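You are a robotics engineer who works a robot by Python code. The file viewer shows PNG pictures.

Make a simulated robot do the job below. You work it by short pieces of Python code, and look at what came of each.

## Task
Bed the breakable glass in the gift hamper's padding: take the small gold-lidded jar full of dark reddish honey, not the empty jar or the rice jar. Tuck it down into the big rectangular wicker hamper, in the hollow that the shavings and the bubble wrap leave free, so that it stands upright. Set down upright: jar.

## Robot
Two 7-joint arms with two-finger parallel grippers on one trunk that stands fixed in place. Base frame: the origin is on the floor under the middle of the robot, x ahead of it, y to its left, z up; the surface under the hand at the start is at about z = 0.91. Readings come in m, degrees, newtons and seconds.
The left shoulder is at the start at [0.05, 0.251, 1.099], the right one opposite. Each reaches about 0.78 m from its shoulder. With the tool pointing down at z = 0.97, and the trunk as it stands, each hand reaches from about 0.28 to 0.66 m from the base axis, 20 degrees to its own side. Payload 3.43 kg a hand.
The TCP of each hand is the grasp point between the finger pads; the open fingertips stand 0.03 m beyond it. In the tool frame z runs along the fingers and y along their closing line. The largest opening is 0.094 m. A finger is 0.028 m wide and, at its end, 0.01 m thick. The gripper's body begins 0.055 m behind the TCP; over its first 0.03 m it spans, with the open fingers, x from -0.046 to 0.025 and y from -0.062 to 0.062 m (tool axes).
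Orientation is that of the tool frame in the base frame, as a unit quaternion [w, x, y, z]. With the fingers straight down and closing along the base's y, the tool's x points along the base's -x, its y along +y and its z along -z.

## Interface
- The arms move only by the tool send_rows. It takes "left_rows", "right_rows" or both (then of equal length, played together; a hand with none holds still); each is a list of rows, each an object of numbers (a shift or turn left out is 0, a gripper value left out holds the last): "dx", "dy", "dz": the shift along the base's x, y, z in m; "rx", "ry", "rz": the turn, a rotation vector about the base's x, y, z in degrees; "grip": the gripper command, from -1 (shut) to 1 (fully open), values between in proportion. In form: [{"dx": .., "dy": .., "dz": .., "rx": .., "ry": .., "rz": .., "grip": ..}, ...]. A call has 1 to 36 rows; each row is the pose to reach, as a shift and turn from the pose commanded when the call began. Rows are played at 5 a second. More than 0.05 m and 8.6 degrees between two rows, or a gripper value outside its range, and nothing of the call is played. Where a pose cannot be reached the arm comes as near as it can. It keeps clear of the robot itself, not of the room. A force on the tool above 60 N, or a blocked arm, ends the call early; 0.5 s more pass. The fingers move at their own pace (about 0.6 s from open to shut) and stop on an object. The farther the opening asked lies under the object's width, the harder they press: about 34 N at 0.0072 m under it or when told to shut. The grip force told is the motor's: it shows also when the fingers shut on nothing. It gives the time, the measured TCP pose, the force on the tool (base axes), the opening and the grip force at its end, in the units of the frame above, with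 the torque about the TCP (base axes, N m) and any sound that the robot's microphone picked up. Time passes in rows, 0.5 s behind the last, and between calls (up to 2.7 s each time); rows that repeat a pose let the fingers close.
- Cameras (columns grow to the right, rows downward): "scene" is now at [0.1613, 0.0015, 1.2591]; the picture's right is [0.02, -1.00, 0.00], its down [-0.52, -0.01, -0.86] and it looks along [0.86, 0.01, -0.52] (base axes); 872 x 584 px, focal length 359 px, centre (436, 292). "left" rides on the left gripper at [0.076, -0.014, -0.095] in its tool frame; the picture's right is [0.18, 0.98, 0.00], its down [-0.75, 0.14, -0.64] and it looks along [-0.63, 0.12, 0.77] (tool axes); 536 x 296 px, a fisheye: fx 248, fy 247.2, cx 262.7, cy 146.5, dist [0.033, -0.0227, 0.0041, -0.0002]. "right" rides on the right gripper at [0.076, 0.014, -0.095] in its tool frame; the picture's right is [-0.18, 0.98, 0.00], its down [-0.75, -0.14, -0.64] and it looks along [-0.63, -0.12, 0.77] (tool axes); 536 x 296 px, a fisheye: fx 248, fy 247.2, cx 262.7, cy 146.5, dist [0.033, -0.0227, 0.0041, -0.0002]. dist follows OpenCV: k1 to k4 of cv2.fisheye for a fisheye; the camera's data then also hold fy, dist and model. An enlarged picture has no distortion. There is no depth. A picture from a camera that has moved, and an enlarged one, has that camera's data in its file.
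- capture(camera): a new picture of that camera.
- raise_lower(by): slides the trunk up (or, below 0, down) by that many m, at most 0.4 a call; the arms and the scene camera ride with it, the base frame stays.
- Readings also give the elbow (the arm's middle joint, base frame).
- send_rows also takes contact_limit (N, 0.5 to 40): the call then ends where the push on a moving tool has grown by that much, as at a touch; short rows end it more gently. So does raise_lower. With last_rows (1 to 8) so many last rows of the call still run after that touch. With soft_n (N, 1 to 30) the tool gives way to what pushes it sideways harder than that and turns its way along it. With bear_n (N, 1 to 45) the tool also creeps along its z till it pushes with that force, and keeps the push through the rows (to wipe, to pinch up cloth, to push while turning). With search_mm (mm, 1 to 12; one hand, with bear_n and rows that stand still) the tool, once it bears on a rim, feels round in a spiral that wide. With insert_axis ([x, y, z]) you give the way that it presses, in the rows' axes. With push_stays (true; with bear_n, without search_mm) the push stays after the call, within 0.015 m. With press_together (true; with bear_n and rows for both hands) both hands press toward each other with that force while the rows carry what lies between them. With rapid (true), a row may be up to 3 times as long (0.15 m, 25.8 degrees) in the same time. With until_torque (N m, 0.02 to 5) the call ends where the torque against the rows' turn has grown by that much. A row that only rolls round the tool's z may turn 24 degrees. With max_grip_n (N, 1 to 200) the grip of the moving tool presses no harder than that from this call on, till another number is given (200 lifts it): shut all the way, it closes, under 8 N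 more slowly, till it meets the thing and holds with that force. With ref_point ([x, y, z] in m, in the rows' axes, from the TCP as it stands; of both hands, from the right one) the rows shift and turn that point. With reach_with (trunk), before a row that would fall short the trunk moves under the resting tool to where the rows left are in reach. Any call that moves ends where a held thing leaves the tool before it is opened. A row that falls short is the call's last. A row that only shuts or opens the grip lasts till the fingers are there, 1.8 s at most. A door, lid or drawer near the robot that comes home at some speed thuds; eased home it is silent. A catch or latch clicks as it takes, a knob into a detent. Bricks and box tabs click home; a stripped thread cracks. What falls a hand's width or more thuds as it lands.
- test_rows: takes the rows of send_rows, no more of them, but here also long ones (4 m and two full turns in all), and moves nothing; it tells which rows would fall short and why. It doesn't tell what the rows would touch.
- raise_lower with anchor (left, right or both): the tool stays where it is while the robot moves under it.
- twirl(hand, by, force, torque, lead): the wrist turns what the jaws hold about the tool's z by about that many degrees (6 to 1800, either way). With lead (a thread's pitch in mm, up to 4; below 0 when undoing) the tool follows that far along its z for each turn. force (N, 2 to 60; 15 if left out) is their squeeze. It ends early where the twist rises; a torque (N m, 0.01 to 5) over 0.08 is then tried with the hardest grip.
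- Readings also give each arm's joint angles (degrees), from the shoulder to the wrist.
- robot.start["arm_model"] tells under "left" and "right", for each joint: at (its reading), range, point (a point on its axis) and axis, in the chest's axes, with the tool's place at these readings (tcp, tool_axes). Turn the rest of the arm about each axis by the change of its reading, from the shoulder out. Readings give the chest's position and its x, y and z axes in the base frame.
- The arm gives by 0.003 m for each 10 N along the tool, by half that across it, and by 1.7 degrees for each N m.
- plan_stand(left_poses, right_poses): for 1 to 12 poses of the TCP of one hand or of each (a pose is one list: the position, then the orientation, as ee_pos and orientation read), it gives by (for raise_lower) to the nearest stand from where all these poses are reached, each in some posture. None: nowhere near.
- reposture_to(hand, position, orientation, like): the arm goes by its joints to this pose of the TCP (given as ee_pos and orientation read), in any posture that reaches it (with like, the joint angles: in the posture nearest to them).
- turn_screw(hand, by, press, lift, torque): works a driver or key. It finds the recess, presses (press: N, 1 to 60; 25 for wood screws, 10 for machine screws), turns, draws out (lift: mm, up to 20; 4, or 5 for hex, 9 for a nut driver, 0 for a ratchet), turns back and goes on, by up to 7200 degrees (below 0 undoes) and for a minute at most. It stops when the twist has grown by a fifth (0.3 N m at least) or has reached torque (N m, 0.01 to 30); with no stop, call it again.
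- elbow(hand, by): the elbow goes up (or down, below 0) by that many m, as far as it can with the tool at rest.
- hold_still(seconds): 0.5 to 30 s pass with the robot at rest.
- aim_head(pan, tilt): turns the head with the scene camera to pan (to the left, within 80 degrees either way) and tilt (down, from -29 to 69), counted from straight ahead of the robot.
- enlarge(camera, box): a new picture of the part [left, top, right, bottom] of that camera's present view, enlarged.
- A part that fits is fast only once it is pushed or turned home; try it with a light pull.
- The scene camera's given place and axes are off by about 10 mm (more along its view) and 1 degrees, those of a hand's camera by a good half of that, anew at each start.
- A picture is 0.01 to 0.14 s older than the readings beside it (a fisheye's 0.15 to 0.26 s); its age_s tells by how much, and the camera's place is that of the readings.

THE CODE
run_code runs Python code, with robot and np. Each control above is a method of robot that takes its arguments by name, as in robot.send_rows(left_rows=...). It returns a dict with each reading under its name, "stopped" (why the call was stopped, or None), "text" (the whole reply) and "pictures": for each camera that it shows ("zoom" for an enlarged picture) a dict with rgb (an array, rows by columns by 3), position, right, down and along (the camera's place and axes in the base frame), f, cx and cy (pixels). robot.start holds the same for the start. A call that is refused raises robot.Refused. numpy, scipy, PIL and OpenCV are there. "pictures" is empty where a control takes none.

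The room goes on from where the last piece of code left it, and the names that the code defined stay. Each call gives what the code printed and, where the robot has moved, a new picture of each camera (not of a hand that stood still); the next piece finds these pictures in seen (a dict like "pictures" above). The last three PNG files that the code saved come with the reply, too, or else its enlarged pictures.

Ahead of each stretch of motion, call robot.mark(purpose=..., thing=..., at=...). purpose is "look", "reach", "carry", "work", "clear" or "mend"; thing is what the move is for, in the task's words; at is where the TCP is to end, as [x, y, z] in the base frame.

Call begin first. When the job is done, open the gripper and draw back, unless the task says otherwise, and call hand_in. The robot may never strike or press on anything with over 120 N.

Request:
begin()

```text
The code runs in /workdir/runs/start0.
time_s: 0.0
left_ee_pos: [0.4369, 0.164, 1.1873]
left_orientation: [0.0, -0.001, 1.0, 0.0]
left_wrist_force: [-0.4, -0.5, 0.2]
left_moment: [-0.02, -0.03, -0.01]
left_opening: 0.0939
left_finger_force: 0.0
left_joint angles: [127.4, 27.3, -92.6, 76.9, -59.7, 111.0, -125.4]
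left_elbow: [0.2703, 0.3698, 1.2606]
right_ee_pos: [0.478, -0.2362, 1.125]
right_orientation: [0.001, 0.0, 1.0, 0.0]
right_wrist_force: [0.2, 0.6, 1.1]
right_moment: [0.0, 0.01, 0.01]
right_opening: 0.094
right_finger_force: 0.0
right_joint angles: [109.8, 35.9, -78.9, 78.1, -77.8, 115.2, -133.5]
right_elbow: [0.2851, -0.4084, 1.1897]
trunk travel left (down, up): [-0.314, 0.117]
chest position: [-0.001, 0.0004, 1.0995]
chest axes: [[1.0, -0.0002, 0.0], [0.0002, 1.0, 0.0], [0.0, 0.0, 1.0]]
head pan, tilt: [0.9, 31.1]
at 0 s; pictures: scene, right, left
```

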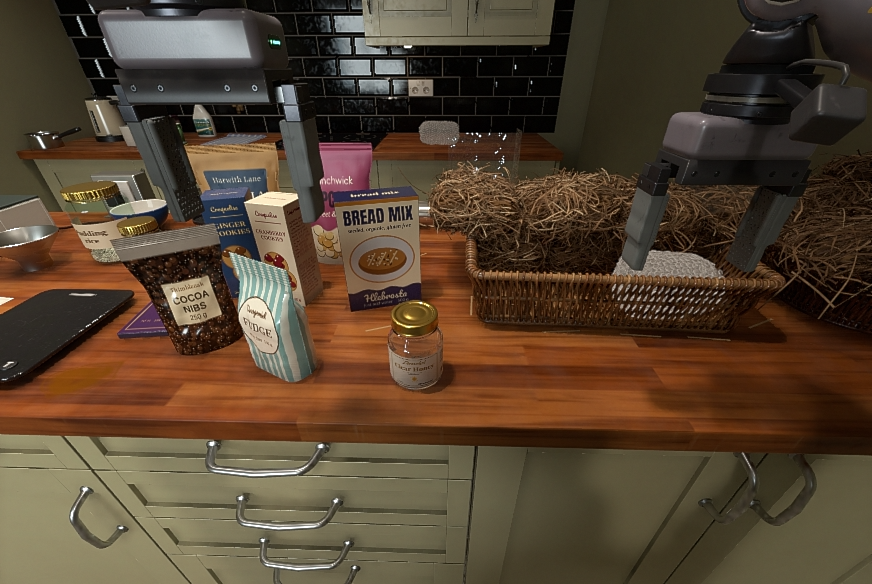

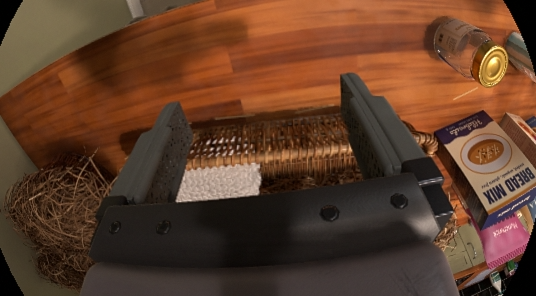

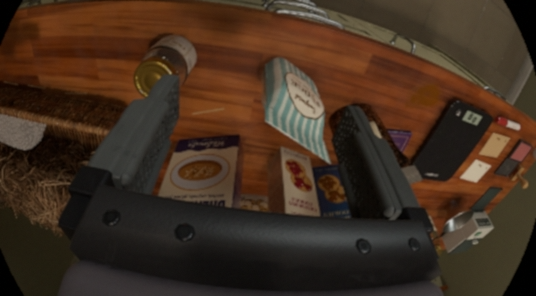

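```python
from PIL import Image
import json
print(robot.start.keys())
for k,v in robot.start['pictures'].items():
    print(k,{a:b for a,b in v.items() if a!='rgb'})
r=robot.enlarge(camera='scene',box=[40,160,220,300]); 
r2=robot.enlarge(camera='scene',box=[350,280,490,400]); 
r3=robot.enlarge(camera='scene',box=[420,140,800,360]); 
print(r['text'])
print(robot.start['arm_model'])
```

```text
dict_keys(['stopped', 'text', 'time_s', 'left_ee_pos', 'left_orientation', 'left_wrist_force', 'left_moment', 'left_opening', 'left_finger_force', 'left_joint angles', 'left_elbow', 'right_ee_pos', 'right_orientation', 'right_wrist_force', 'right_moment', 'right_opening', 'right_finger_force', 'right_joint angles', 'right_elbow', 'trunk travel left (down, up)', 'chest position', 'chest axes', 'head pan, tilt', 'pictures', 'arm_model'])
scene {'position': array([0.1613, 0.0015, 1.2591]), 'right': array([ 0.0151, -0.9999,  0.    ]), 'down': array([-0.5162, -0.0078, -0.8564]), 'along': array([ 0.8563,  0.0129, -0.5162]), 'f': 359.2, 'cx': 436.0, 'cy': 292.0, 'age_s': 0.111}
right {'position': array([ 0.4021, -0.2215,  1.2186]), 'right': array([0.1869, 0.9824, 0.0012]), 'down': array([ 0.753 , -0.144 ,  0.6421]), 'along': array([ 0.631 , -0.1191, -0.7666]), 'f': 248.0, 'cx': 262.7, 'cy': 146.5, 'fy': 247.2, 'dist': array([ 0.033 , -0.0227,  0.0041, -0.0002]), 'model': 'fisheye', 'age_s': 0.162}
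left {'position': array([0.3612, 0.1492, 1.2824]), 'right': array([-1.869e-01,  9.823e-01, -1.000e-04]), 'down': array([0.753 , 0.1433, 0.6422]), 'along': array([ 0.631 ,  0.1199, -0.7665]), 'f': 248.0, 'cx': 262.7, 'cy': 146.5, 'fy': 247.2, 'dist': array([ 0.033 , -0.0227,  0.0041, -0.0002]), 'model': 'fisheye', 'age_s': 0.231}
4.17 times; it has an f, cx and cy of its own
{'left': {'at': [127.43, 27.34, -92.65, 76.86, -59.73, 110.96, -125.44], 'range': [[-66.0, 170.0], [-23.0, 147.0], [-147.0, 147.0], [2.0, 144.0], [-164.0, 164.0], [-115.0, 115.0], [-172.0, 172.0]], 'point': [[0.05, 0.1867, 0.0], [0.05, 0.2511, 0.0], [0.113, 0.2921, 0.0482], [0.2678, 0.3701, 0.1655], [0.3297, 0.313, 0.208], [0.4359, 0.1643, 0.2782], [0.436, 0.1642, 0.2232]], 'axis': [[0.0, -1.0, 0.0], [-0.6078, 0.0, 0.7941], [-0.7054, -0.4593, -0.5399], [0.5903, 0.041, -0.8061], [-0.5424, 0.7597, -0.3586], [0.8138, 0.5812, 0.0002], [-0.0007, 0.0006, 1.0]], 'slides': [False, False, False, False, False, False, False], 'tcp': [0.4361, 0.1641, 0.0882], 'tool_axes': [[-1.0, -0.0016, -0.0007], [-0.0016, 1.0, -0.0006], [0.0007, -0.0006, -1.0]]}, 'right': {'at': [109.84, 35.93, -78.89, 78.07, -77.81, 115.16, -133.51], 'range': [[-66.0, 170.0], [-23.0, 147.0], [-147.0, 147.0], [2.0, 144.0], [-164.0, 164.0], [-115.0, 115.0], [-172.0, 172.0]], 'point': [[0.05, -0.1867, 0.0], [0.05, -0.2511, 0.0], [0.118, -0.3035, 0.0245], [0.2862, -0.4099, 0.0893], [0.3566, -0.3642, 0.1324], [0.4787, -0.2356, 0.2156], [0.4787, -0.2356, 0.1606]], 'axis': [[0.0, -1.0, 0.0], [0.3395, 0.0, -0.9406], [0.7617, -0.5867, 0.2749], [-0.4394, -0.156, 0.8846], [0.6233, 0.6562, 0.4253], [-0.725, 0.6887, 0.0], [0.0001, 0.0001, -1.0]], 'slides': [False, False, False, False, False, False, False], 'tcp': [0.4787, -0.2356, 0.0256], 'tool_axes': [[-1.0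, 0.0004, -0.0001], [0.0004, 1.0, 0.0001], [0.0001, 0.0001, -1.0]]}}
at 0 s; pictures: 002_zoom.png, 003_zoom.png, 004_zoom.png
```

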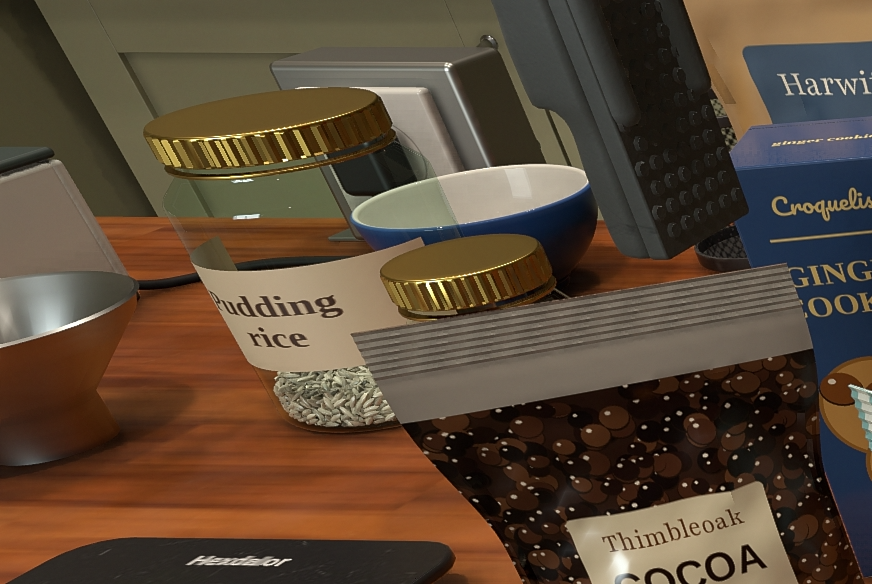

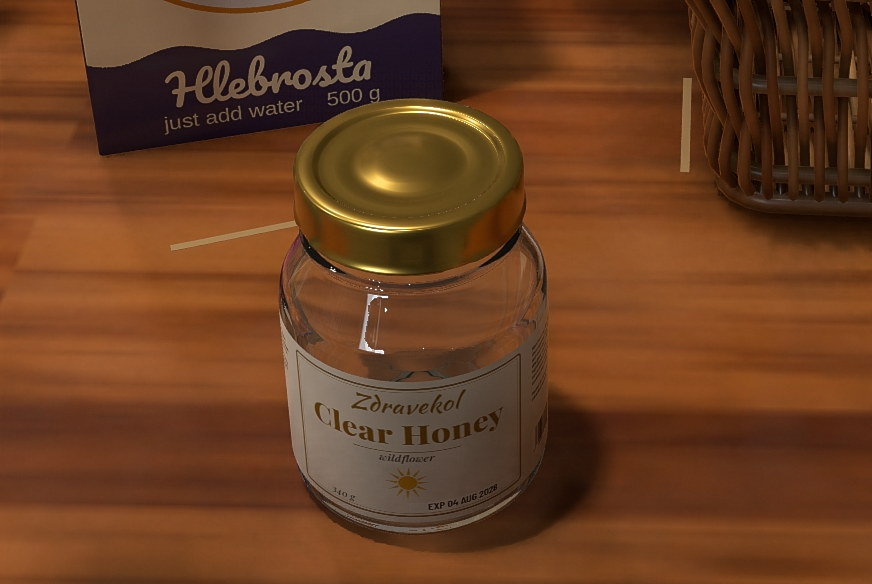

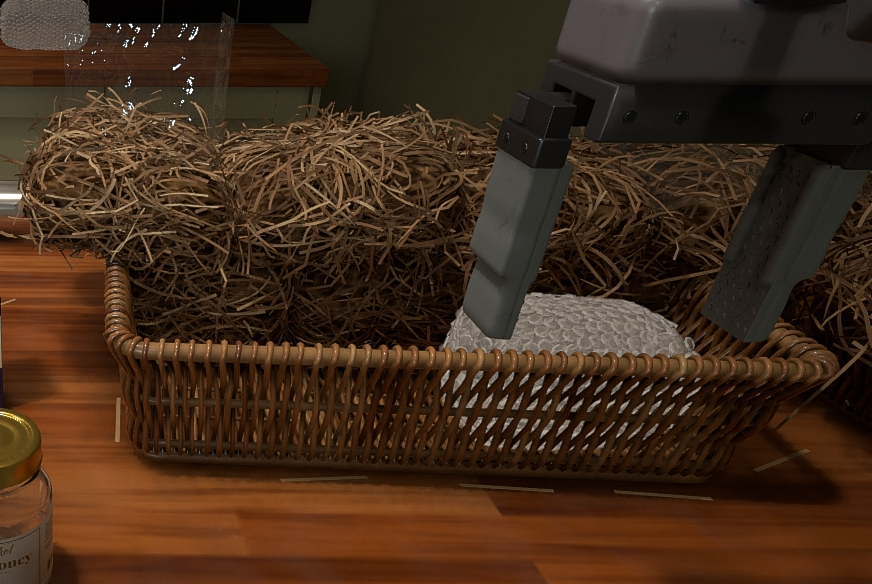

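```python
r=robot.enlarge(camera='right',box=[420,5,520,100]); 
r2=robot.enlarge(camera='left',box=[120,20,220,110]); 
r3=robot.enlarge(camera='scene',box=[380,320,450,395]); 
```

```text
at 0 s; pictures: 005_zoom.png, 006_zoom.png, 007_zoom.png
```

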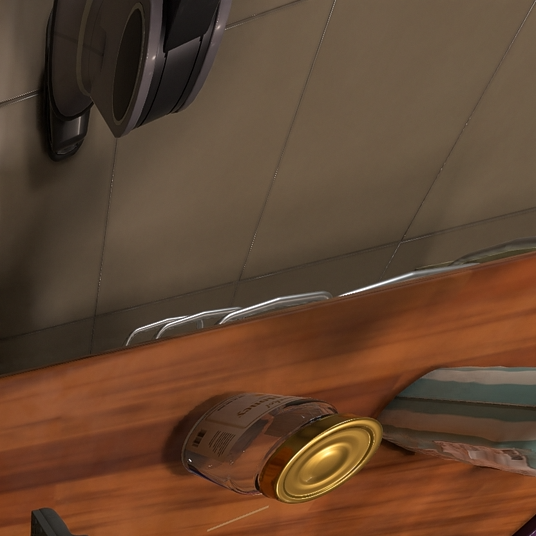

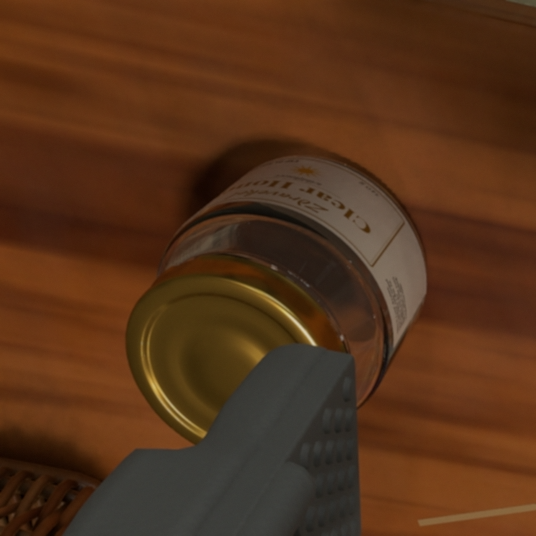

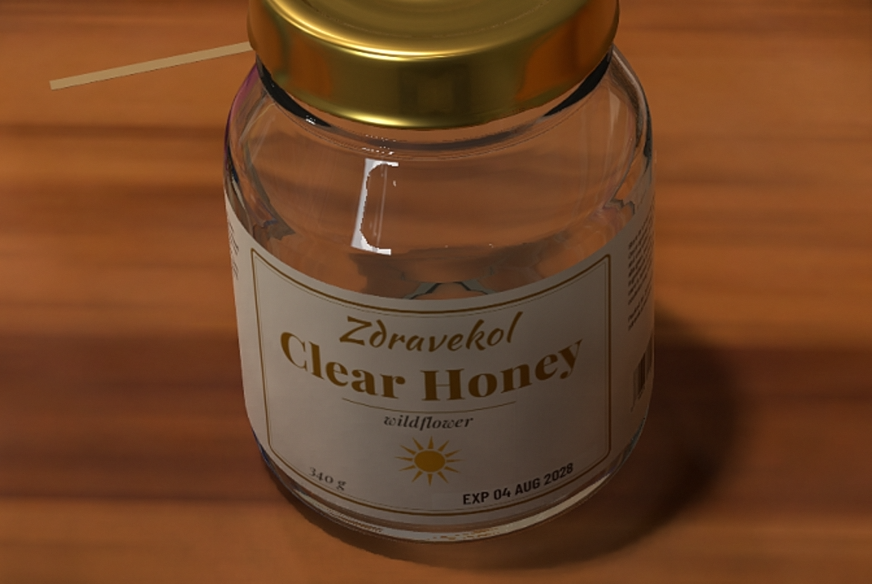

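```python
robot.mark(purpose="look", thing="honey jar and the hollow in the hamper", at=[0.478,-0.236,1.235])
r=robot.raise_lower(by=0.11)
print(r['text'])
c=robot.capture(camera='scene')
print({a:b for a,b in c['pictures']['scene'].items() if a!='rgb'})
```

```text
time_s: 1.9
left_ee_pos: [0.4373, 0.1641, 1.2951]
left_orientation: [0.0, -0.001, 1.0, 0.0]
left_wrist_force: [0.9, 0.4, 0.0]
left_moment: [-0.03, -0.01, -0.01]
left_opening: 0.0939
left_finger_force: 0.0
left_joint angles: [127.2, 27.4, -92.5, 77.0, -59.9, 110.9, -125.4]
left_elbow: [0.2689, 0.3689, 1.3761]
right_ee_pos: [0.4784, -0.2363, 1.233]
right_orientation: [0.001, 0.001, 1.0, 0.0]
right_wrist_force: [-0.4, -0.2, 0.4]
right_moment: [0.0, 0.01, 0.02]
right_opening: 0.094
right_finger_force: 0.1
right_joint angles: [109.7, 36.0, -78.7, 78.2, -77.9, 115.2, -133.4]
right_elbow: [0.2856, -0.4103, 1.2984]
trunk travel left (down, up): [-0.424, 0.007]
chest position: [0.0007, -0.0007, 1.2103]
chest axes: [[1.0, 0.0, -0.0002], [0.0, 1.0, 0.0], [0.0002, 0.0, 1.0]]
head pan, tilt: [0.9, 31.1]
{'position': array([0.1615, 0.0015, 1.3692]), 'right': array([ 0.0153, -0.9999,  0.    ]), 'down': array([-0.5164, -0.0079, -0.8563]), 'along': array([ 0.8562,  0.0131, -0.5165]), 'f': 359.2, 'cx': 436.0, 'cy': 292.0, 'age_s': 0.115}
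at 2 s; pictures: scene, right, left
```

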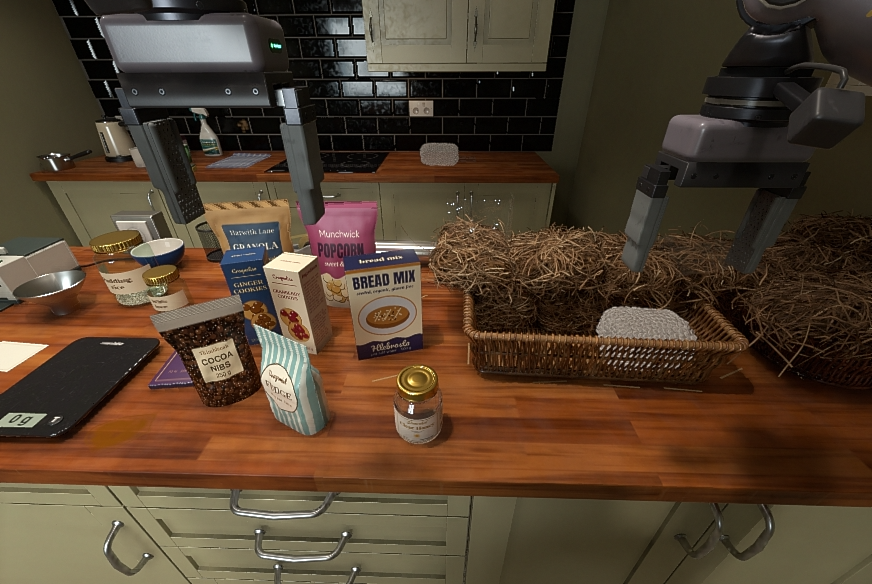

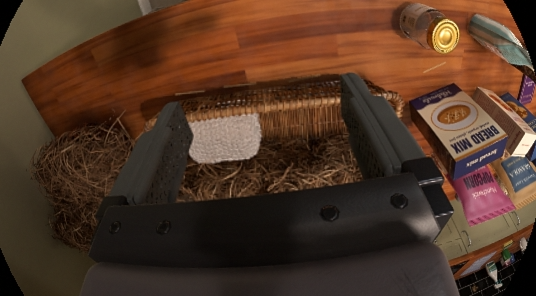

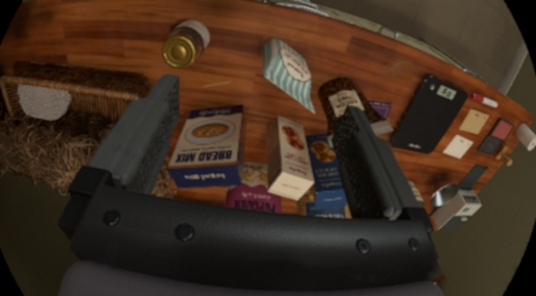

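```python
S1=dict(seen)
z1=robot.enlarge(camera='scene',box=[105,245,225,325])['pictures']['zoom']; 
z2=robot.enlarge(camera='scene',box=[440,230,680,390])['pictures']['zoom']; 
z3=robot.enlarge(camera='right',box=[220,50,420,210])['pictures']['zoom']; 
for z in (z1,z2,z3): print({a:b for a,b in z.items() if a!='rgb'})
```

```text
{'position': array([0.1615, 0.0015, 1.3692]), 'right': array([ 0.0153, -0.9999,  0.    ]), 'down': array([-0.5164, -0.0079, -0.8563]), 'along': array([ 0.8562,  0.0131, -0.5165]), 'f': 2610.5, 'cx': 2405.3, 'cy': 342.9, 'age_s': 0.115}
{'position': array([0.1615, 0.0015, 1.3692]), 'right': array([ 0.0153, -0.9999,  0.    ]), 'down': array([-0.5164, -0.0079, -0.8563]), 'along': array([ 0.8562,  0.0131, -0.5165]), 'f': 1305.3, 'cx': -14.5, 'cy': 226.6, 'age_s': 0.115}
{'position': array([ 0.401 , -0.2219,  1.3295]), 'right': array([ 0.1847,  0.9828, -0.001 ]), 'down': array([ 0.7532, -0.1409,  0.6426]), 'along': array([ 0.6314, -0.1194, -0.7663]), 'f': 561.7, 'cx': 102.3, 'cy': 316.5, 'age_s': 0.166}
at 2 s; pictures: 011_zoom.png, 012_zoom.png, 013_zoom.png
```

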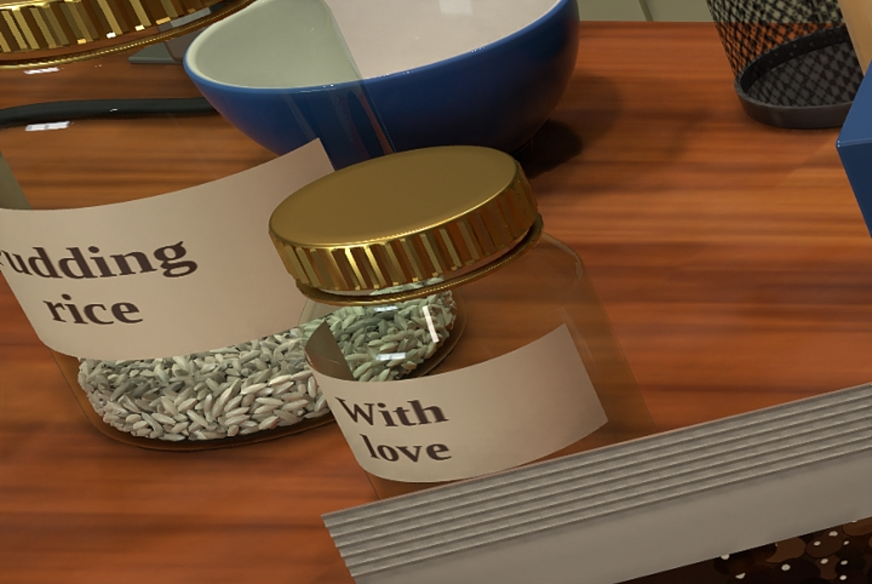

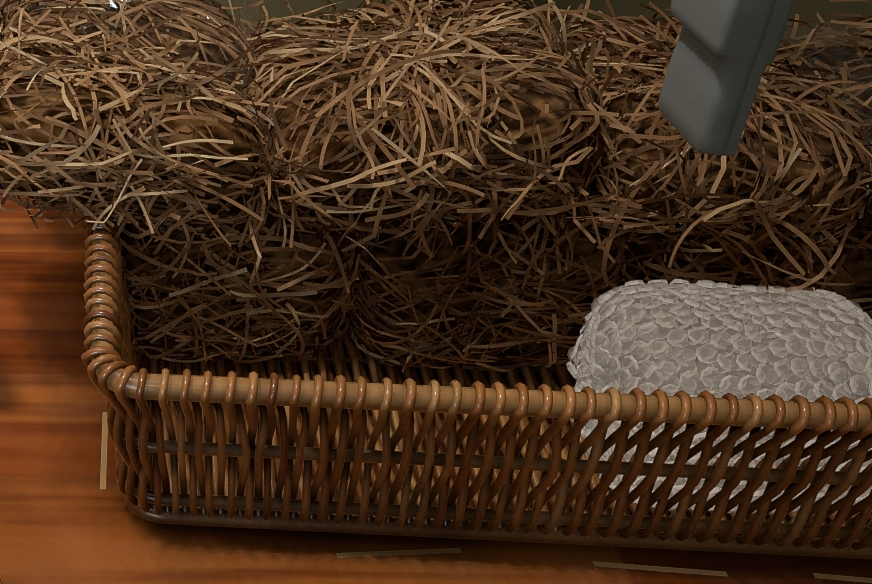

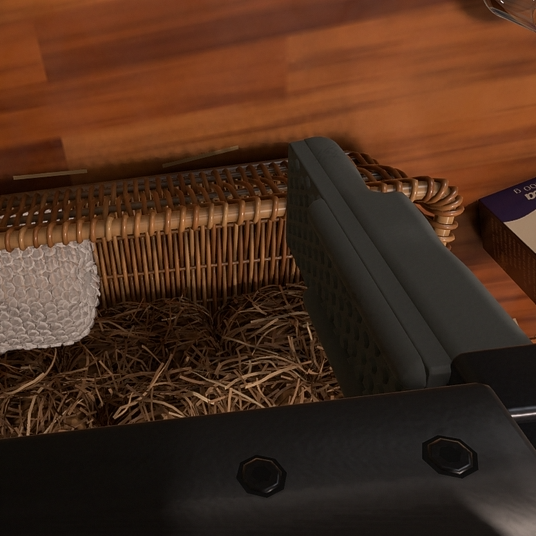

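```python
import cv2
def ray(c,u,v):
    if c.get('model')=='fisheye':
        K=np.array([[c['f'],0,c['cx']],[0,c['fy'],c['cy']],[0,0,1]])
        p=cv2.fisheye.undistortPoints(np.array([[[u,v]]],float),K,np.array(c['dist']))[0,0]
    else:
        p=[(u-c['cx'])/c['f'],(v-c['cy'])/c['f']]
    d=np.array(c['along'])+p[0]*np.array(c['right'])+p[1]*np.array(c['down'])
    return np.array(c['position']),d/np.linalg.norm(d)
def onz(c,u,v,z):
    o,d=ray(c,u,v); return o+d*(z-o[2])/d[2]
def tri(*obs):
    A=np.zeros((3,3));b=np.zeros(3);R=[]
    for c,u,v in obs:
        o,d=ray(c,u,v);M=np.eye(3)-np.outer(d,d);A+=M;b+=M@o;R.append((o,M))
    p=np.linalg.solve(A,b)
    return p,[float(np.linalg.norm(M@(p-o))) for o,M in R]
def proj(c,P):
    P=np.atleast_2d(P)-np.array(c['position'])
    X=np.stack([P@np.array(c['right']),P@np.array(c['down']),P@np.array(c['along'])],1)
    if c.get('model')=='fisheye':
        K=np.array([[c['f'],0,c['cx']],[0,c['fy'],c['cy']],[0,0,1]])
        return cv2.fisheye.projectPoints(X[None],np.zeros(3),np.zeros(3),K,np.array(c['dist']))[0][0]
    return np.stack([c['cx']+c['f']*X[:,0]/X[:,2],c['cy']+c['f']*X[:,1]/X[:,2]],1)
j1=robot.enlarge(camera='scene',box=[345,355,495,455])['pictures']['zoom']; 
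j2=robot.enlarge(camera='right',box=[395,0,470,60])['pictures']['zoom']; 
j3=robot.enlarge(camera='left',box=[150,10,220,80])['pictures']['zoom']; 
for z in (j1,j2,j3): print({a:b for a,b in z.items() if a!='rgb'})
```

```text
{'position': array([0.1615, 0.0015, 1.3692]), 'right': array([ 0.0153, -0.9999,  0.    ]), 'down': array([-0.5164, -0.0079, -0.8563]), 'along': array([ 0.8562,  0.0131, -0.5165]), 'f': 2088.4, 'cx': 529.0, 'cy': -364.9, 'age_s': 0.115}
{'position': array([ 0.401 , -0.2219,  1.3295]), 'right': array([ 0.1847,  0.9828, -0.001 ]), 'down': array([ 0.7532, -0.1409,  0.6426]), 'along': array([ 0.6314, -0.1194, -0.7663]), 'f': 778.8, 'cx': -476.8, 'cy': 783.1, 'age_s': 0.166}
{'position': array([0.3604, 0.1494, 1.3924]), 'right': array([-0.1866,  0.9824,  0.0013]), 'down': array([0.7537, 0.1423, 0.6416]), 'along': array([ 0.6303,  0.1207, -0.767 ]), 'f': 1403.2, 'cx': 773.4, 'cy': 925.7, 'age_s': 0.235}
at 2 s; pictures: 014_zoom.png, 015_zoom.png, 016_zoom.png
```

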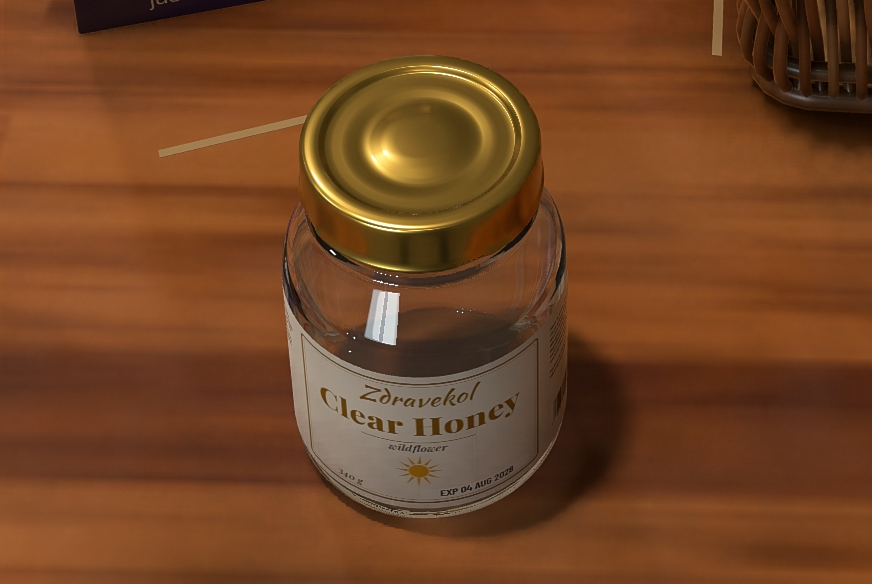

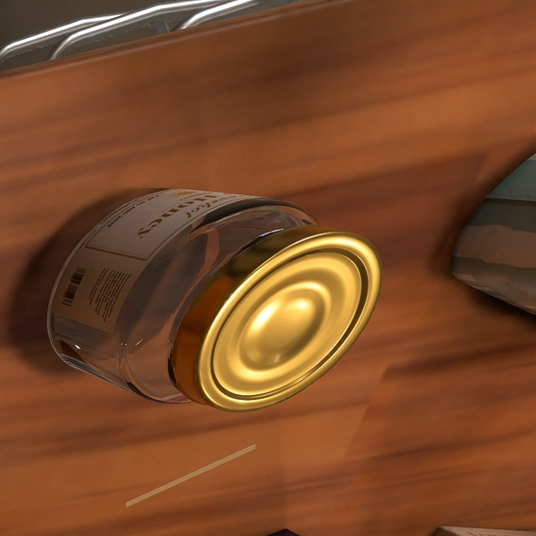

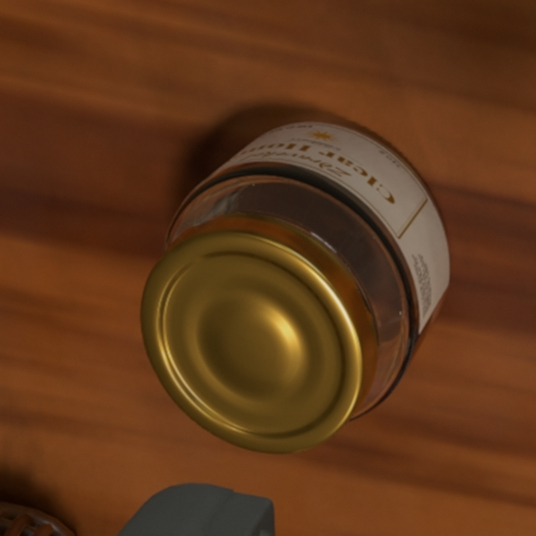

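```python
np.set_printoptions(precision=4,suppress=True)
S0=robot.start['pictures']
print('lid',tri((j1,421,140),(j2,290,321),(j3,250,341)))
print('lid s0s1',tri((j1,421,140),(S0['scene'],350+(408-95.3)/4.867,280+166/4.867)))
print('lid hands',tri((j2,290,321),(j3,250,341)))
print('straw left end',tri((j1,159,153),(j2,255,447),(S1['left'],232,81)))
print('straw right end',tri((j2,127,504),(S1['left'],204,86)))
print('straw2', tri((z2,337,555),(z3,239,148)), tri((z2,461,550),(z3,163,166)))
print('straw3', tri((z2,594,564),(z3,86,172)), tri((z2,727,574),(z3,13,178)))
for z in (0.99,1.0,1.01):
    print(z,onz(j1,421,140,z),onz(j2,290,321,z),onz(j3,250,341,z), np.linalg.norm(onz(j1,300,150,z)-onz(j1,543,140,z)))
print('base front',onz(j1,430,519,0.91))
```

```text
lid (array([0.5032, 0.0339, 1.02  ]), [0.008098069560647085, 0.00450525095800533, 0.0063179833875741335])
lid s0s1 (array([0.5292, 0.0336, 1.005 ]), [0.00046623703379244295, 0.00046623703379240685])
lid hands (array([0.5027, 0.0369, 1.0106]), [1.989196563435032e-05, 1.9891965634479688e-05])
straw left end (array([0.5912, 0.12  , 0.9234]), [0.011200298993941812, 0.004855418825721326, 0.010185101090060577])
straw right end (array([0.6119, 0.0685, 0.9114]), [0.0006256232659738741, 0.0006256232659740312])
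straw2 (array([ 0.5884, -0.1528,  0.9372]), [0.003919466510913429, 0.003919466510913372]) (array([ 0.5913, -0.2091,  0.9387]), [0.003799556646989169, 0.0037995566469891055])
straw3 (array([ 0.5854, -0.2666,  0.9376]), [0.0033470879069116685, 0.0033470879069116637]) (array([ 0.5783, -0.3213,  0.9403]), [0.002893246584249688, 0.0028932465842497015])
0.99 [0.5444 0.0345 0.99  ] [0.5093 0.0535 0.99  ] [0.5104 0.0308 0.99  ] 0.06075817389847007
1.0 [0.5343 0.0336 1.    ] [0.5061 0.0454 1.    ] [0.5067 0.0337 1.    ] 0.059155901380050495
1.01 [0.5242 0.0327 1.01  ] [0.5029 0.0373 1.01  ] [0.503  0.0367 1.01  ] 0.05755362886163092
base front [0.4943 0.0314 0.91  ]
at 2 s; pictures: none, as the robot has not moved
```

```python
from scipy.spatial.transform import Rotation as Rot
from PIL import ImageDraw
def Rq(q): return Rot.from_quat([q[1],q[2],q[3],q[0]]).as_matrix()
R1=r
def tips(rd,h):
    R=Rq(rd[h+'_orientation']);p=np.array(rd[h+'_ee_pos']);o=rd[h+'_opening']/2
    return np.array([p+R@np.array([sx*0.014,sy*(o+t),0.03]) for sy in(-1,1) for sx,t in((-1,0),(1,0),(1,0.01),(-1,0.01))])
def overlay(c,polys,name,col='red'):
    im=Image.fromarray(np.array(c['rgb']).astype('uint8'));d=ImageDraw.Draw(im)
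    for P in polys:
        uv=proj(c,P); d.line([tuple(x) for x in uv]+[tuple(uv[0])],fill=col,width=1)
    im.save(name)
f1=robot.enlarge(camera='scene',box=[150,130,340,250])['pictures']['zoom']
f2=robot.enlarge(camera='scene',box=[610,180,800,300])['pictures']['zoom']
T=tips(R1,'left');overlay(f1,[T[:4],T[4:]],'a.png')
T=tips(R1,'right');overlay(f2,[T[:4],T[4:]],'b.png')
f3=robot.enlarge(camera='right',box=[130,30,400,200])['pictures']['zoom']
overlay(f3,[T[:4],T[4:]],'c.png')
```

```text
at 2 s; pictures: a.png, b.png, c.png
```

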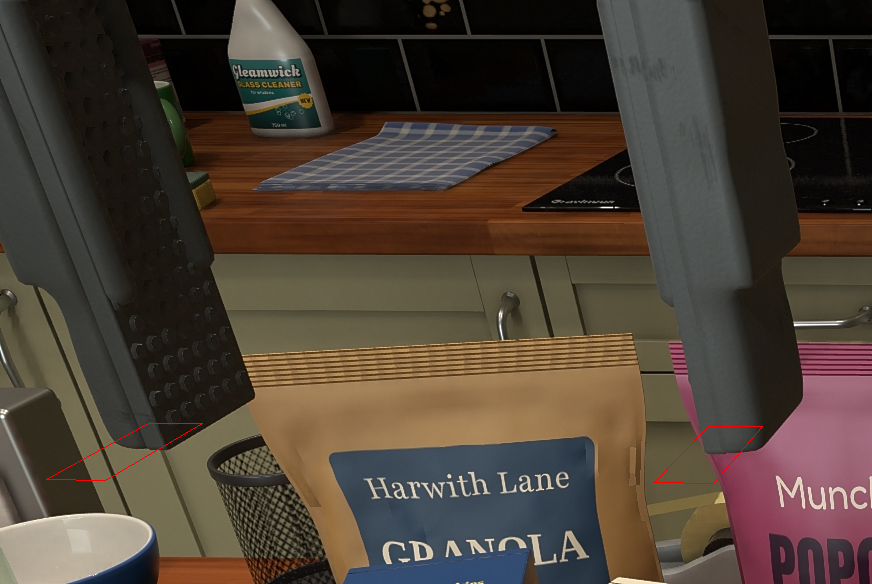

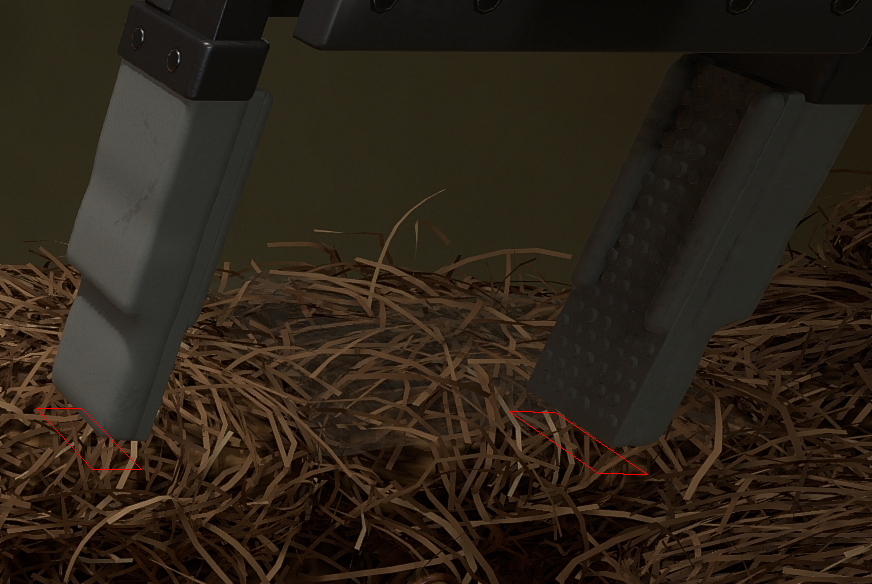

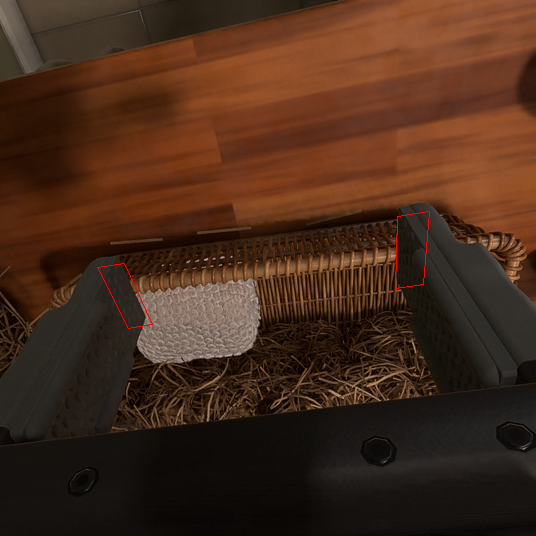

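```python
f4=robot.enlarge(camera='left',box=[150,50,280,180])['pictures']['zoom']
f5=robot.enlarge(camera='left',box=[255,85,385,215])['pictures']['zoom']
f6=robot.enlarge(camera='scene',box=[250,235,490,395])['pictures']['zoom']
T=tips(R1,'left');overlay(f4,[T[:4],T[4:]],'a.png');overlay(f5,[T[:4],T[4:]],'b.png');overlay(f6,[],'c.png')
```

```text
at 2 s; pictures: a.png, b.png, c.png
```

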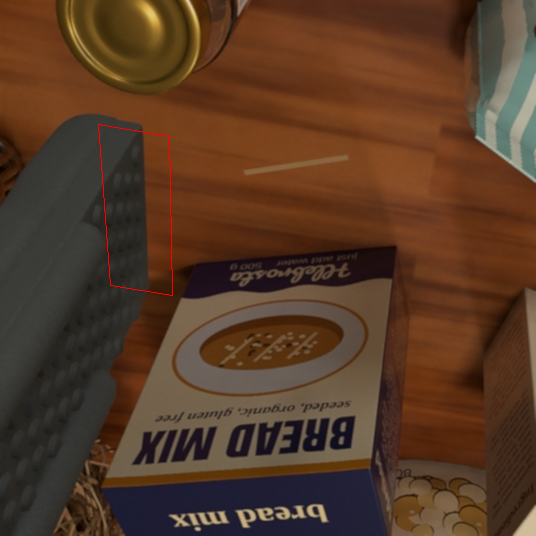

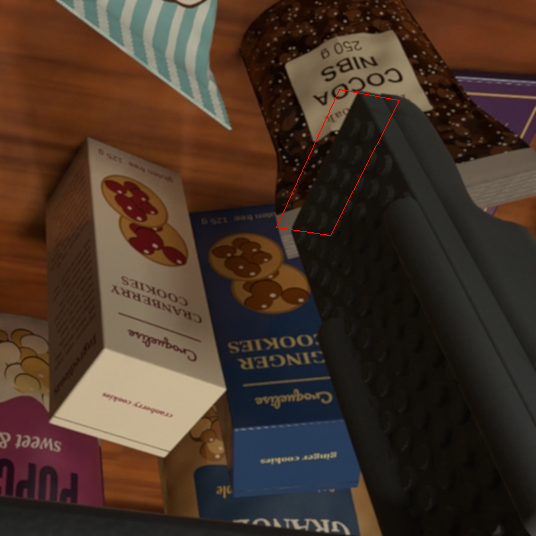

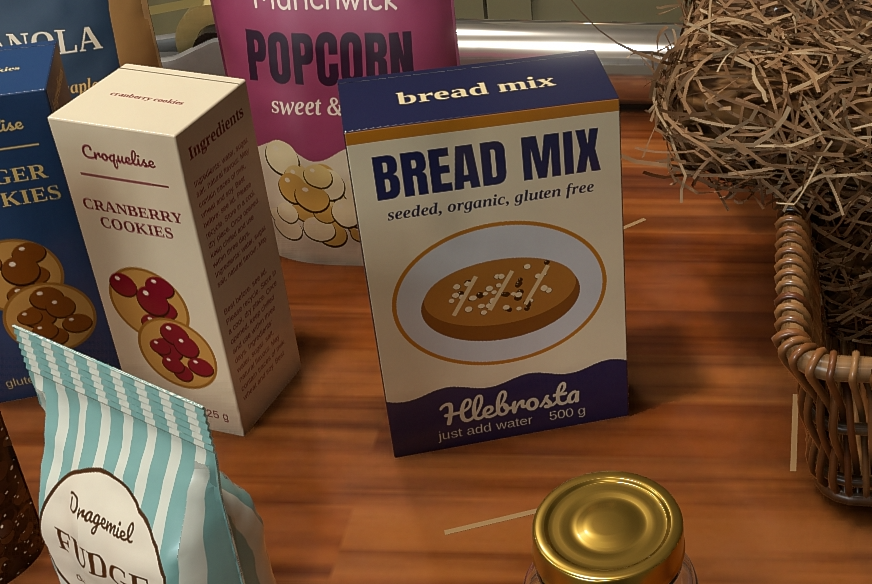

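```python
f7=robot.enlarge(camera='right',box=[400,55,490,145])['pictures']['zoom']
f8=robot.enlarge(camera='right',box=[150,70,280,200])['pictures']['zoom']
f9=robot.enlarge(camera='right',box=[320,55,420,155])['pictures']['zoom']
T=tips(R1,'right');overlay(f7,[],'a.png');overlay(f8,[T[:4],T[4:]],'b.png');overlay(f9,[T[:4],T[4:]],'c.png')
```

```text
at 2 s; pictures: a.png, b.png, c.png
```

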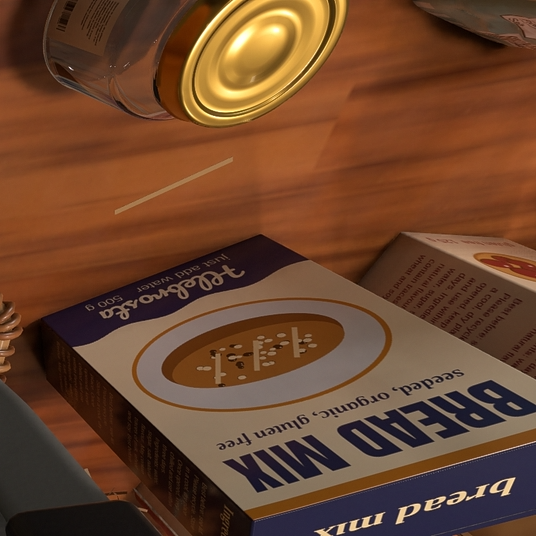

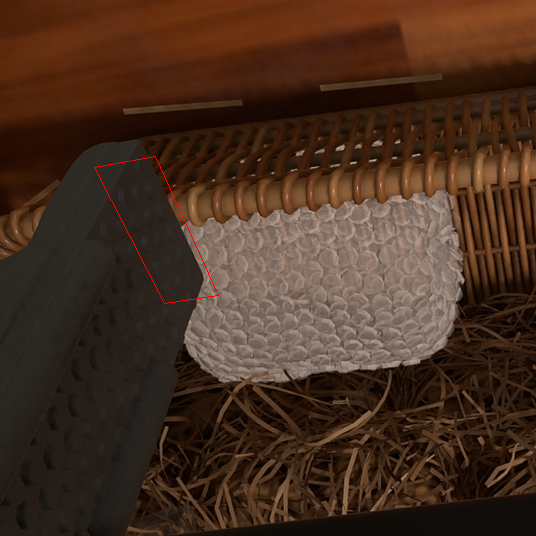

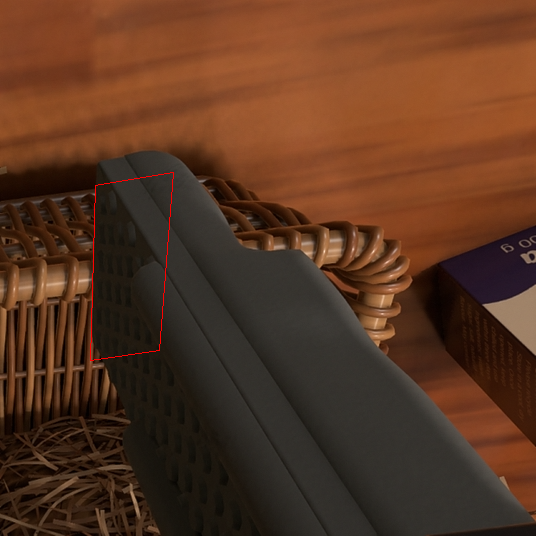

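```python
from scipy.optimize import least_squares
CI={'scene':0,'right':1,'left':2}
def corr(c,name,x=None):
    x=X if x is None else x
    e=x[6*CI[name]:6*CI[name]+6]
    A=np.stack([c['right'],c['down'],c['along']],1)
    A2=A@Rot.from_rotvec(e[3:]).as_matrix()
    d=dict(c);d['position']=np.array(c['position'])+A@e[:3];d['right'],d['down'],d['along']=A2.T
    return d
s,rr,l='scene','right','left'
# low-trunk zooms
def zoomcam(c,box):
    k=min(872/(box[2]-box[0]),584/(box[3]-box[1]));cxm=(box[0]+box[2])/2;cym=(box[1]+box[3])/2
    d={a:b for a,b in c.items() if a!='rgb'};d['f']=c['f']*k;d['cx']=436+(c['cx']-cxm)*k;d['cy']=292+(c['cy']-cym)*k;return d
l1=zoomcam(S0['scene'],[350,280,490,400]); l2=zoomcam(S0['scene'],[420,140,800,360])
PTS={
'lid':[(s,j1,421,141),(rr,j2,290,321),(l,j3,250,341),(s,l1,408,166)],
'strawL':[(s,j1,159,153),(rr,f7,233,160),(l,f4,348,157),(s,l1,170,247)],
'strawR':[(rr,f7,115,212),(l,f4,244,173)],
'boxBL':[(s,f6,395,457),(rr,f7,260,234),(l,f4,396,246),(s,l1,100,155)],
'boxBR':[(s,f6,629,415),(rr,f7,42,318),(l,f4,193,263)],
'boxTR':[(s,f6,619,98),(rr,f7,253,521),(l,f4,102,488)],
'boxTL':[(s,f6,344,132),(l,f4,371,469)],
'cranB':[(s,f6,244,436),(rr,f7,401,233),(l,f5,87,138)],
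'cranT':[(s,f6,175,137),(l,f5,104,347)],
'cranT2':[(s,f6,48,118),(l,f5,225,389)],
'fudge':[(s,f6,13,325),(l,f5,231,129)],
'st2a':[(s,z2,337,555),(rr,z3,239,148),(s,l2,281,481)],
'st2b':[(s,z2,461,550),(rr,z3,163,166),(s,l2,367,478)],
'st3a':[(s,z2,594,564),(rr,f8,442,77),(s,l2,460,486)],
'st3b':[(s,z2,727,574),(rr,f8,320,88),(s,l2,553,491)],
'st4a':[(s,z2,814,575),(rr,f8,242,102),(s,l2,614,492)],
'st4b':[(rr,f8,123,111),(s,l2,712,499)],
}
ontable=['strawL','strawR','boxBL','boxBR','cranB','st2a','st2b','st3a','st3b','st4a','st4b']
# fingertip obs: hand, reading, sx, sy, cam, pic, u, v
FT=[('left',R1,1,1,s,f1,168,450),('left',R1,-1,1,s,f1,256,399),('left',R1,1,-1,s,f1,706,452),
('right',R1,1,1,s,f2,149,441),('right',R1,1,-1,s,f2,614,447),('right',R1,-1,-1,s,f2,527,390),
('right',R1,1,-1,rr,f8,141,141),('right',R1,-1,-1,rr,f8,203,281),('right',R1,1,1,rr,f9,97,162),('right',R1,-1,1,rr,f9,93,340),
('left',R1,1,-1,l,f4,143,123),('left',R1,-1,-1,l,f4,148,286),('left',R1,1,1,l,f5,358,94),('left',R1,-1,1,l,f5,293,229)]
names=list(PTS)
def solveBA():
    global X,P3,names
    names=list(PTS)
    x0=np.concatenate([np.zeros(18),[0.0135,0.03,0.047,0.91]]+[tri(*[o[1:] for o in PTS[n]])[0] for n in names])
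    def res(x):
        out=[]
        for i,(sp,sr) in enumerate(((0.01,1.0),(0.006,0.6),(0.006,0.6))):
            out+=list(x[6*i:6*i+3]/sp)+list(x[6*i+3:6*i+6]/np.radians(sr))
        w,tz,ho,zt=x[18:22]
        out+=[(w-0.0135)/0.001,(tz-0.03)/0.001,(ho-0.047)/0.0005,(zt-0.91)/0.005]
        for i,n in enumerate(names):
            P=x[22+3*i:25+3*i]
            for cn,c,u,v in PTS[n]:
                o,d=ray(corr(c,cn,x),u,v); q=P-o
                out+=list(np.cross(d,q)/0.0007)
            if n in ontable: out.append((P[2]-zt)/0.001)
        for h,rd,sx,sy,cn,c,u,v in FT:
            P=np.array(rd[h+'_ee_pos'])+Rq(rd[h+'_orientation'])@np.array([sx*w,sy*ho,tz])
            o,d=ray(corr(c,cn,x),u,v); out+=list(np.cross(d,P-o)/0.0007)
        return np.array(out)
    sol=least_squares(res,x0,loss='soft_l1',x_scale=0.01)
    X=sol.x;P3={n:X[22+3*i:25+3*i] for i,n in enumerate(names)}
    print('cost',sol.cost,len(sol.fun),np.abs(sol.fun).max())
    for i in range(3):print(X[6*i:6*i+3],np.degrees(X[6*i+3:6*i+6]))
    print(X[18:22])
    for n in names:print(n,P3[n])
solveBA()
```

```text
cost 9.769701968261217 219 1.5542329849688312
[-0.0014  0.0007 -0.0075] [-0.9892 -0.6729 -0.235 ]
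[0.0009 0.0023 0.002 ] [-0.1045  0.0921  0.0502]
[ 0.0003 -0.0014  0.0069] [-0.4031  0.0576 -0.2565]
[0.0135 0.0299 0.0478 0.9109]
lid [0.5075 0.0392 1.0095]
strawL [0.5977 0.1269 0.9107]
strawR [0.6178 0.0706 0.9106]
boxBL [0.6483 0.1612 0.9108]
boxBR [0.6827 0.0433 0.9116]
boxTR [0.6853 0.0444 1.0983]
boxTL [0.6485 0.1616 1.0996]
cranB [0.6626 0.2434 0.9109]
cranT [0.6612 0.2424 1.0892]
cranT2 [0.6781 0.3071 1.0892]
fudge [0.5474 0.2684 1.0697]
st2a [ 0.6014 -0.1505  0.9107]
st2b [ 0.6058 -0.21    0.9108]
st3a [ 0.5989 -0.2703  0.9105]
st3b [ 0.5938 -0.3297  0.9109]
st4a [ 0.5938 -0.3696  0.911 ]
st4b [ 0.5875 -0.4292  0.9111]
at 2 s; pictures: none, as the robot has not moved
```

```python
J=np.array([0.5075,0.0392])
def circ(c,r,z,n=48): a=np.linspace(0,2*np.pi,n,endpoint=False);return np.stack([c[0]+r*np.cos(a),c[1]+r*np.sin(a),np.full(n,z)],1)
model=[circ(J,0.028,1.009),circ(J,0.028,0.996),circ(J,0.035,0.975),circ(J,0.035,0.92)]
overlay(corr(j1,s),model,'a.png');overlay(corr(j2,rr),model,'b.png')
h1=robot.enlarge(camera='left',box=[0,50,170,170])['pictures']['zoom']
overlay(h1,[],'c.png')
```

```text
at 2 s; pictures: a.png, b.png, c.png
```

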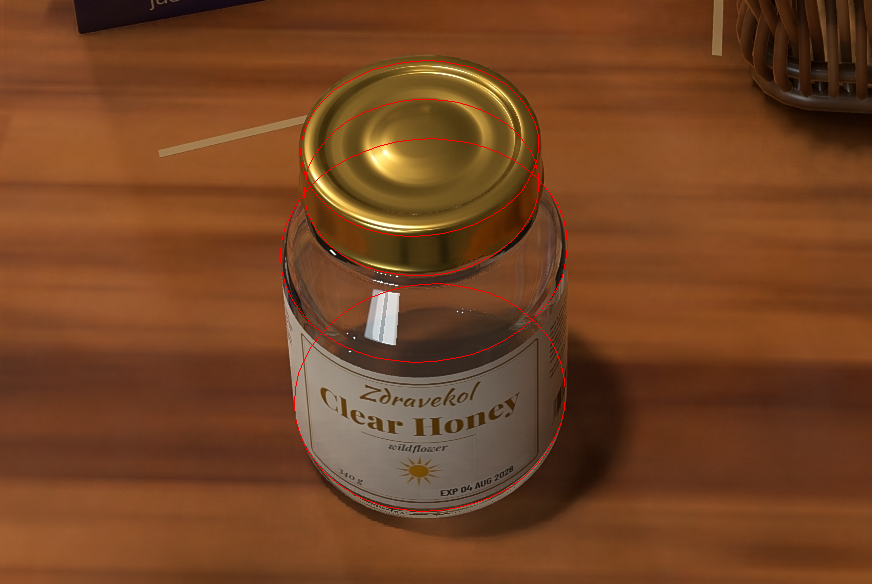

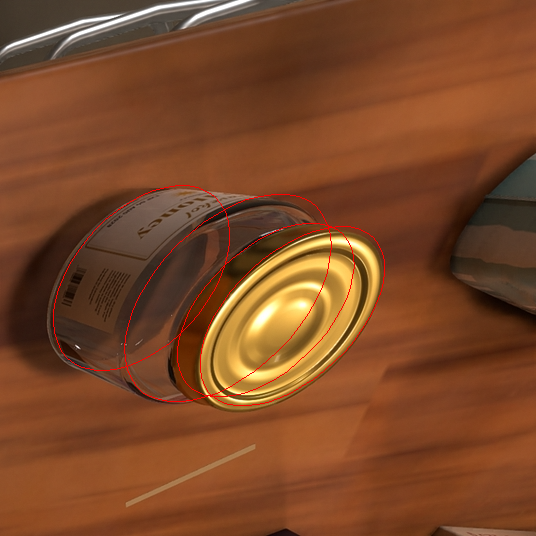

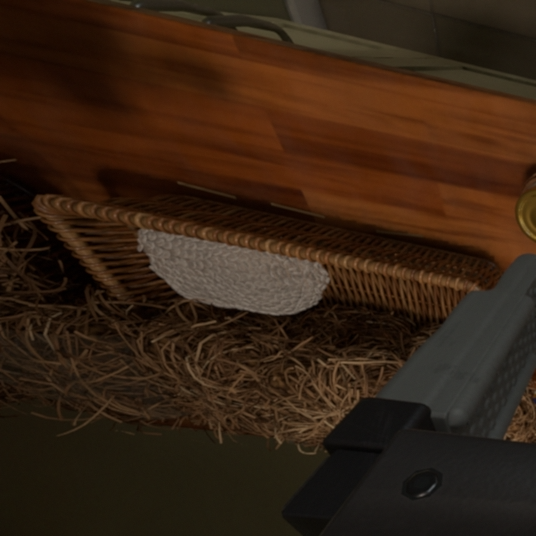

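```python
import os
print(sorted(os.listdir('.')))
l2['rgb']=np.array(Image.open('004_zoom.png').convert('RGB'))
Z2,Z3,L2,H1,F8,F9=corr(z2,s),corr(z3,rr),corr(l2,s),corr(h1,l),corr(f8,rr),corr(f9,rr)
for z in (0.98,0.99,1.0,1.01):
    print(z,'S',onz(Z2,175,386,z),onz(Z2,560,403,z),'low',onz(L2,180,352,z),onz(L2,470,359,z),'R',onz(Z3,102,226,z),onz(Z3,265,208,z),onz(F9,322,242,z))
def rect(c,z,x0=0.55,x1=0.85,y0=0.02,y1=-0.40,k=2000,gain=1.6):
    xs=np.arange(x1,x0,-1/k);ys=np.arange(y0,y1,-1/k)
    Y,Xx=np.meshgrid(ys,xs);P=np.stack([Xx.ravel(),Y.ravel(),np.full(Y.size,z)],1)
    uv=proj(c,P).reshape(Y.shape+(2,)).astype('float32')
    im=cv2.remap(np.array(c['rgb']).astype('uint8'),uv[...,0],uv[...,1],cv2.INTER_LINEAR)
    im=(255*(im/255.)**(1/gain)).astype('uint8')
    for x in np.arange(0.4,1,0.05):
        v=int((x1-x)*k);cv2.line(im,(0,v),(im.shape[1],v),(0,200,255),1);cv2.putText(im,'%.2f'%x,(2,v-2),0,0.4,(255,255,0))
    for y in np.arange(-0.6,0.2,0.05):
        u=int((y0-y)*k);cv2.line(im,(u,0),(u,im.shape[0]),(0,200,255),1);cv2.putText(im,'%.2f'%y,(u+2,12),0,0.4,(255,255,0))
    return im
Image.fromarray(rect(Z3,0.92)).save('a.png');Image.fromarray(rect(Z2,0.92)).save('b.png');Image.fromarray(rect(Z2,1.0)).save('c.png')
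```

```text
['.link', '.mark', '.new', '.shown', 'a.png', 'b.png', 'c.png', 'now.json', 'pics', 'printed.txt']
Traceback (most recent call last):
  File "code12", line 4, in <module>
    l2['rgb']=np.array(Image.open('004_zoom.png').convert('RGB'))
                       ~~~~~~~~~~^^^^^^^^^^^^^^^^
FileNotFoundError: [Errno 2] No such file or directory: '004_zoom.png'
at 2 s; pictures: none, as the robot has not moved
```

```python
Z2,Z3,L2,H1,F8,F9=corr(z2,s),corr(z3,rr),corr(l2,s),corr(h1,l),corr(f8,rr),corr(f9,rr)
for z in (0.98,0.99,1.0,1.01):
    print(z,'S',onz(Z2,175,386,z),onz(Z2,560,403,z),'low',onz(L2,180,352,z),onz(L2,470,359,z),'R',onz(Z3,102,226,z),onz(Z3,265,208,z),onz(F9,322,242,z))
def rect(c,z,x0=0.55,x1=0.85,y0=0.02,y1=-0.40,k=2000,gain=1.6):
    xs=np.arange(x1,x0,-1/k);ys=np.arange(y0,y1,-1/k)
    Y,Xx=np.meshgrid(ys,xs);P=np.stack([Xx.ravel(),Y.ravel(),np.full(Y.size,z)],1)
    uv=proj(c,P).reshape(Y.shape+(2,)).astype('float32')
    im=cv2.remap(np.array(c['rgb']).astype('uint8'),uv[...,0],uv[...,1],cv2.INTER_LINEAR)
    im=(255*(im/255.)**(1/gain)).astype('uint8')
    for x in np.arange(0.4,1,0.05):
        v=int((x1-x)*k);cv2.line(im,(0,v),(im.shape[1],v),(0,200,255),1);cv2.putText(im,'%.2f'%x,(2,v-2),0,0.4,(255,255,0))
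    for y in np.arange(-0.6,0.2,0.05):
        u=int((y0-y)*k);cv2.line(im,(u,0),(u,im.shape[0]),(0,200,255),1);cv2.putText(im,'%.2f'%y,(u+2,12),0,0.4,(255,255,0))
    return im
Image.fromarray(rect(Z3,0.92)).save('a.png');Image.fromarray(rect(Z2,0.92)).save('b.png');Image.fromarray(rect(Z2,1.0)).save('c.png')
```

```text
0.98 S [ 0.6405 -0.0725  0.98  ] [ 0.6323 -0.2502  0.98  ] low [ 0.6548 -0.0822  0.98  ] [ 0.6496 -0.2787  0.98  ] R [ 0.61   -0.2601  0.98  ] [ 0.6168 -0.1454  0.98  ] [ 0.6196 -0.0457  0.98  ]
0.99 S [ 0.6281 -0.0706  0.99  ] [ 0.6202 -0.2437  0.99  ] low [ 0.6371 -0.0792  0.99  ] [ 0.632  -0.2687  0.99  ] R [ 0.6041 -0.259   0.99  ] [ 0.6108 -0.1476  0.99  ] [ 0.6134 -0.0507  0.99  ]
1.0 S [ 0.6157 -0.0687  1.    ] [ 0.608  -0.2373  1.    ] low [ 0.6194 -0.0762  1.    ] [ 0.6145 -0.2587  1.    ] R [ 0.5982 -0.2579  1.    ] [ 0.6047 -0.1498  1.    ] [ 0.6072 -0.0558  1.    ]
1.01 S [ 0.6034 -0.0668  1.01  ] [ 0.5958 -0.2308  1.01  ] low [ 0.6016 -0.0732  1.01  ] [ 0.597  -0.2488  1.01  ] R [ 0.5923 -0.2568  1.01  ] [ 0.5986 -0.152   1.01  ] [ 0.6011 -0.0608  1.01  ]
at 2 s; pictures: a.png, b.png, c.png
```

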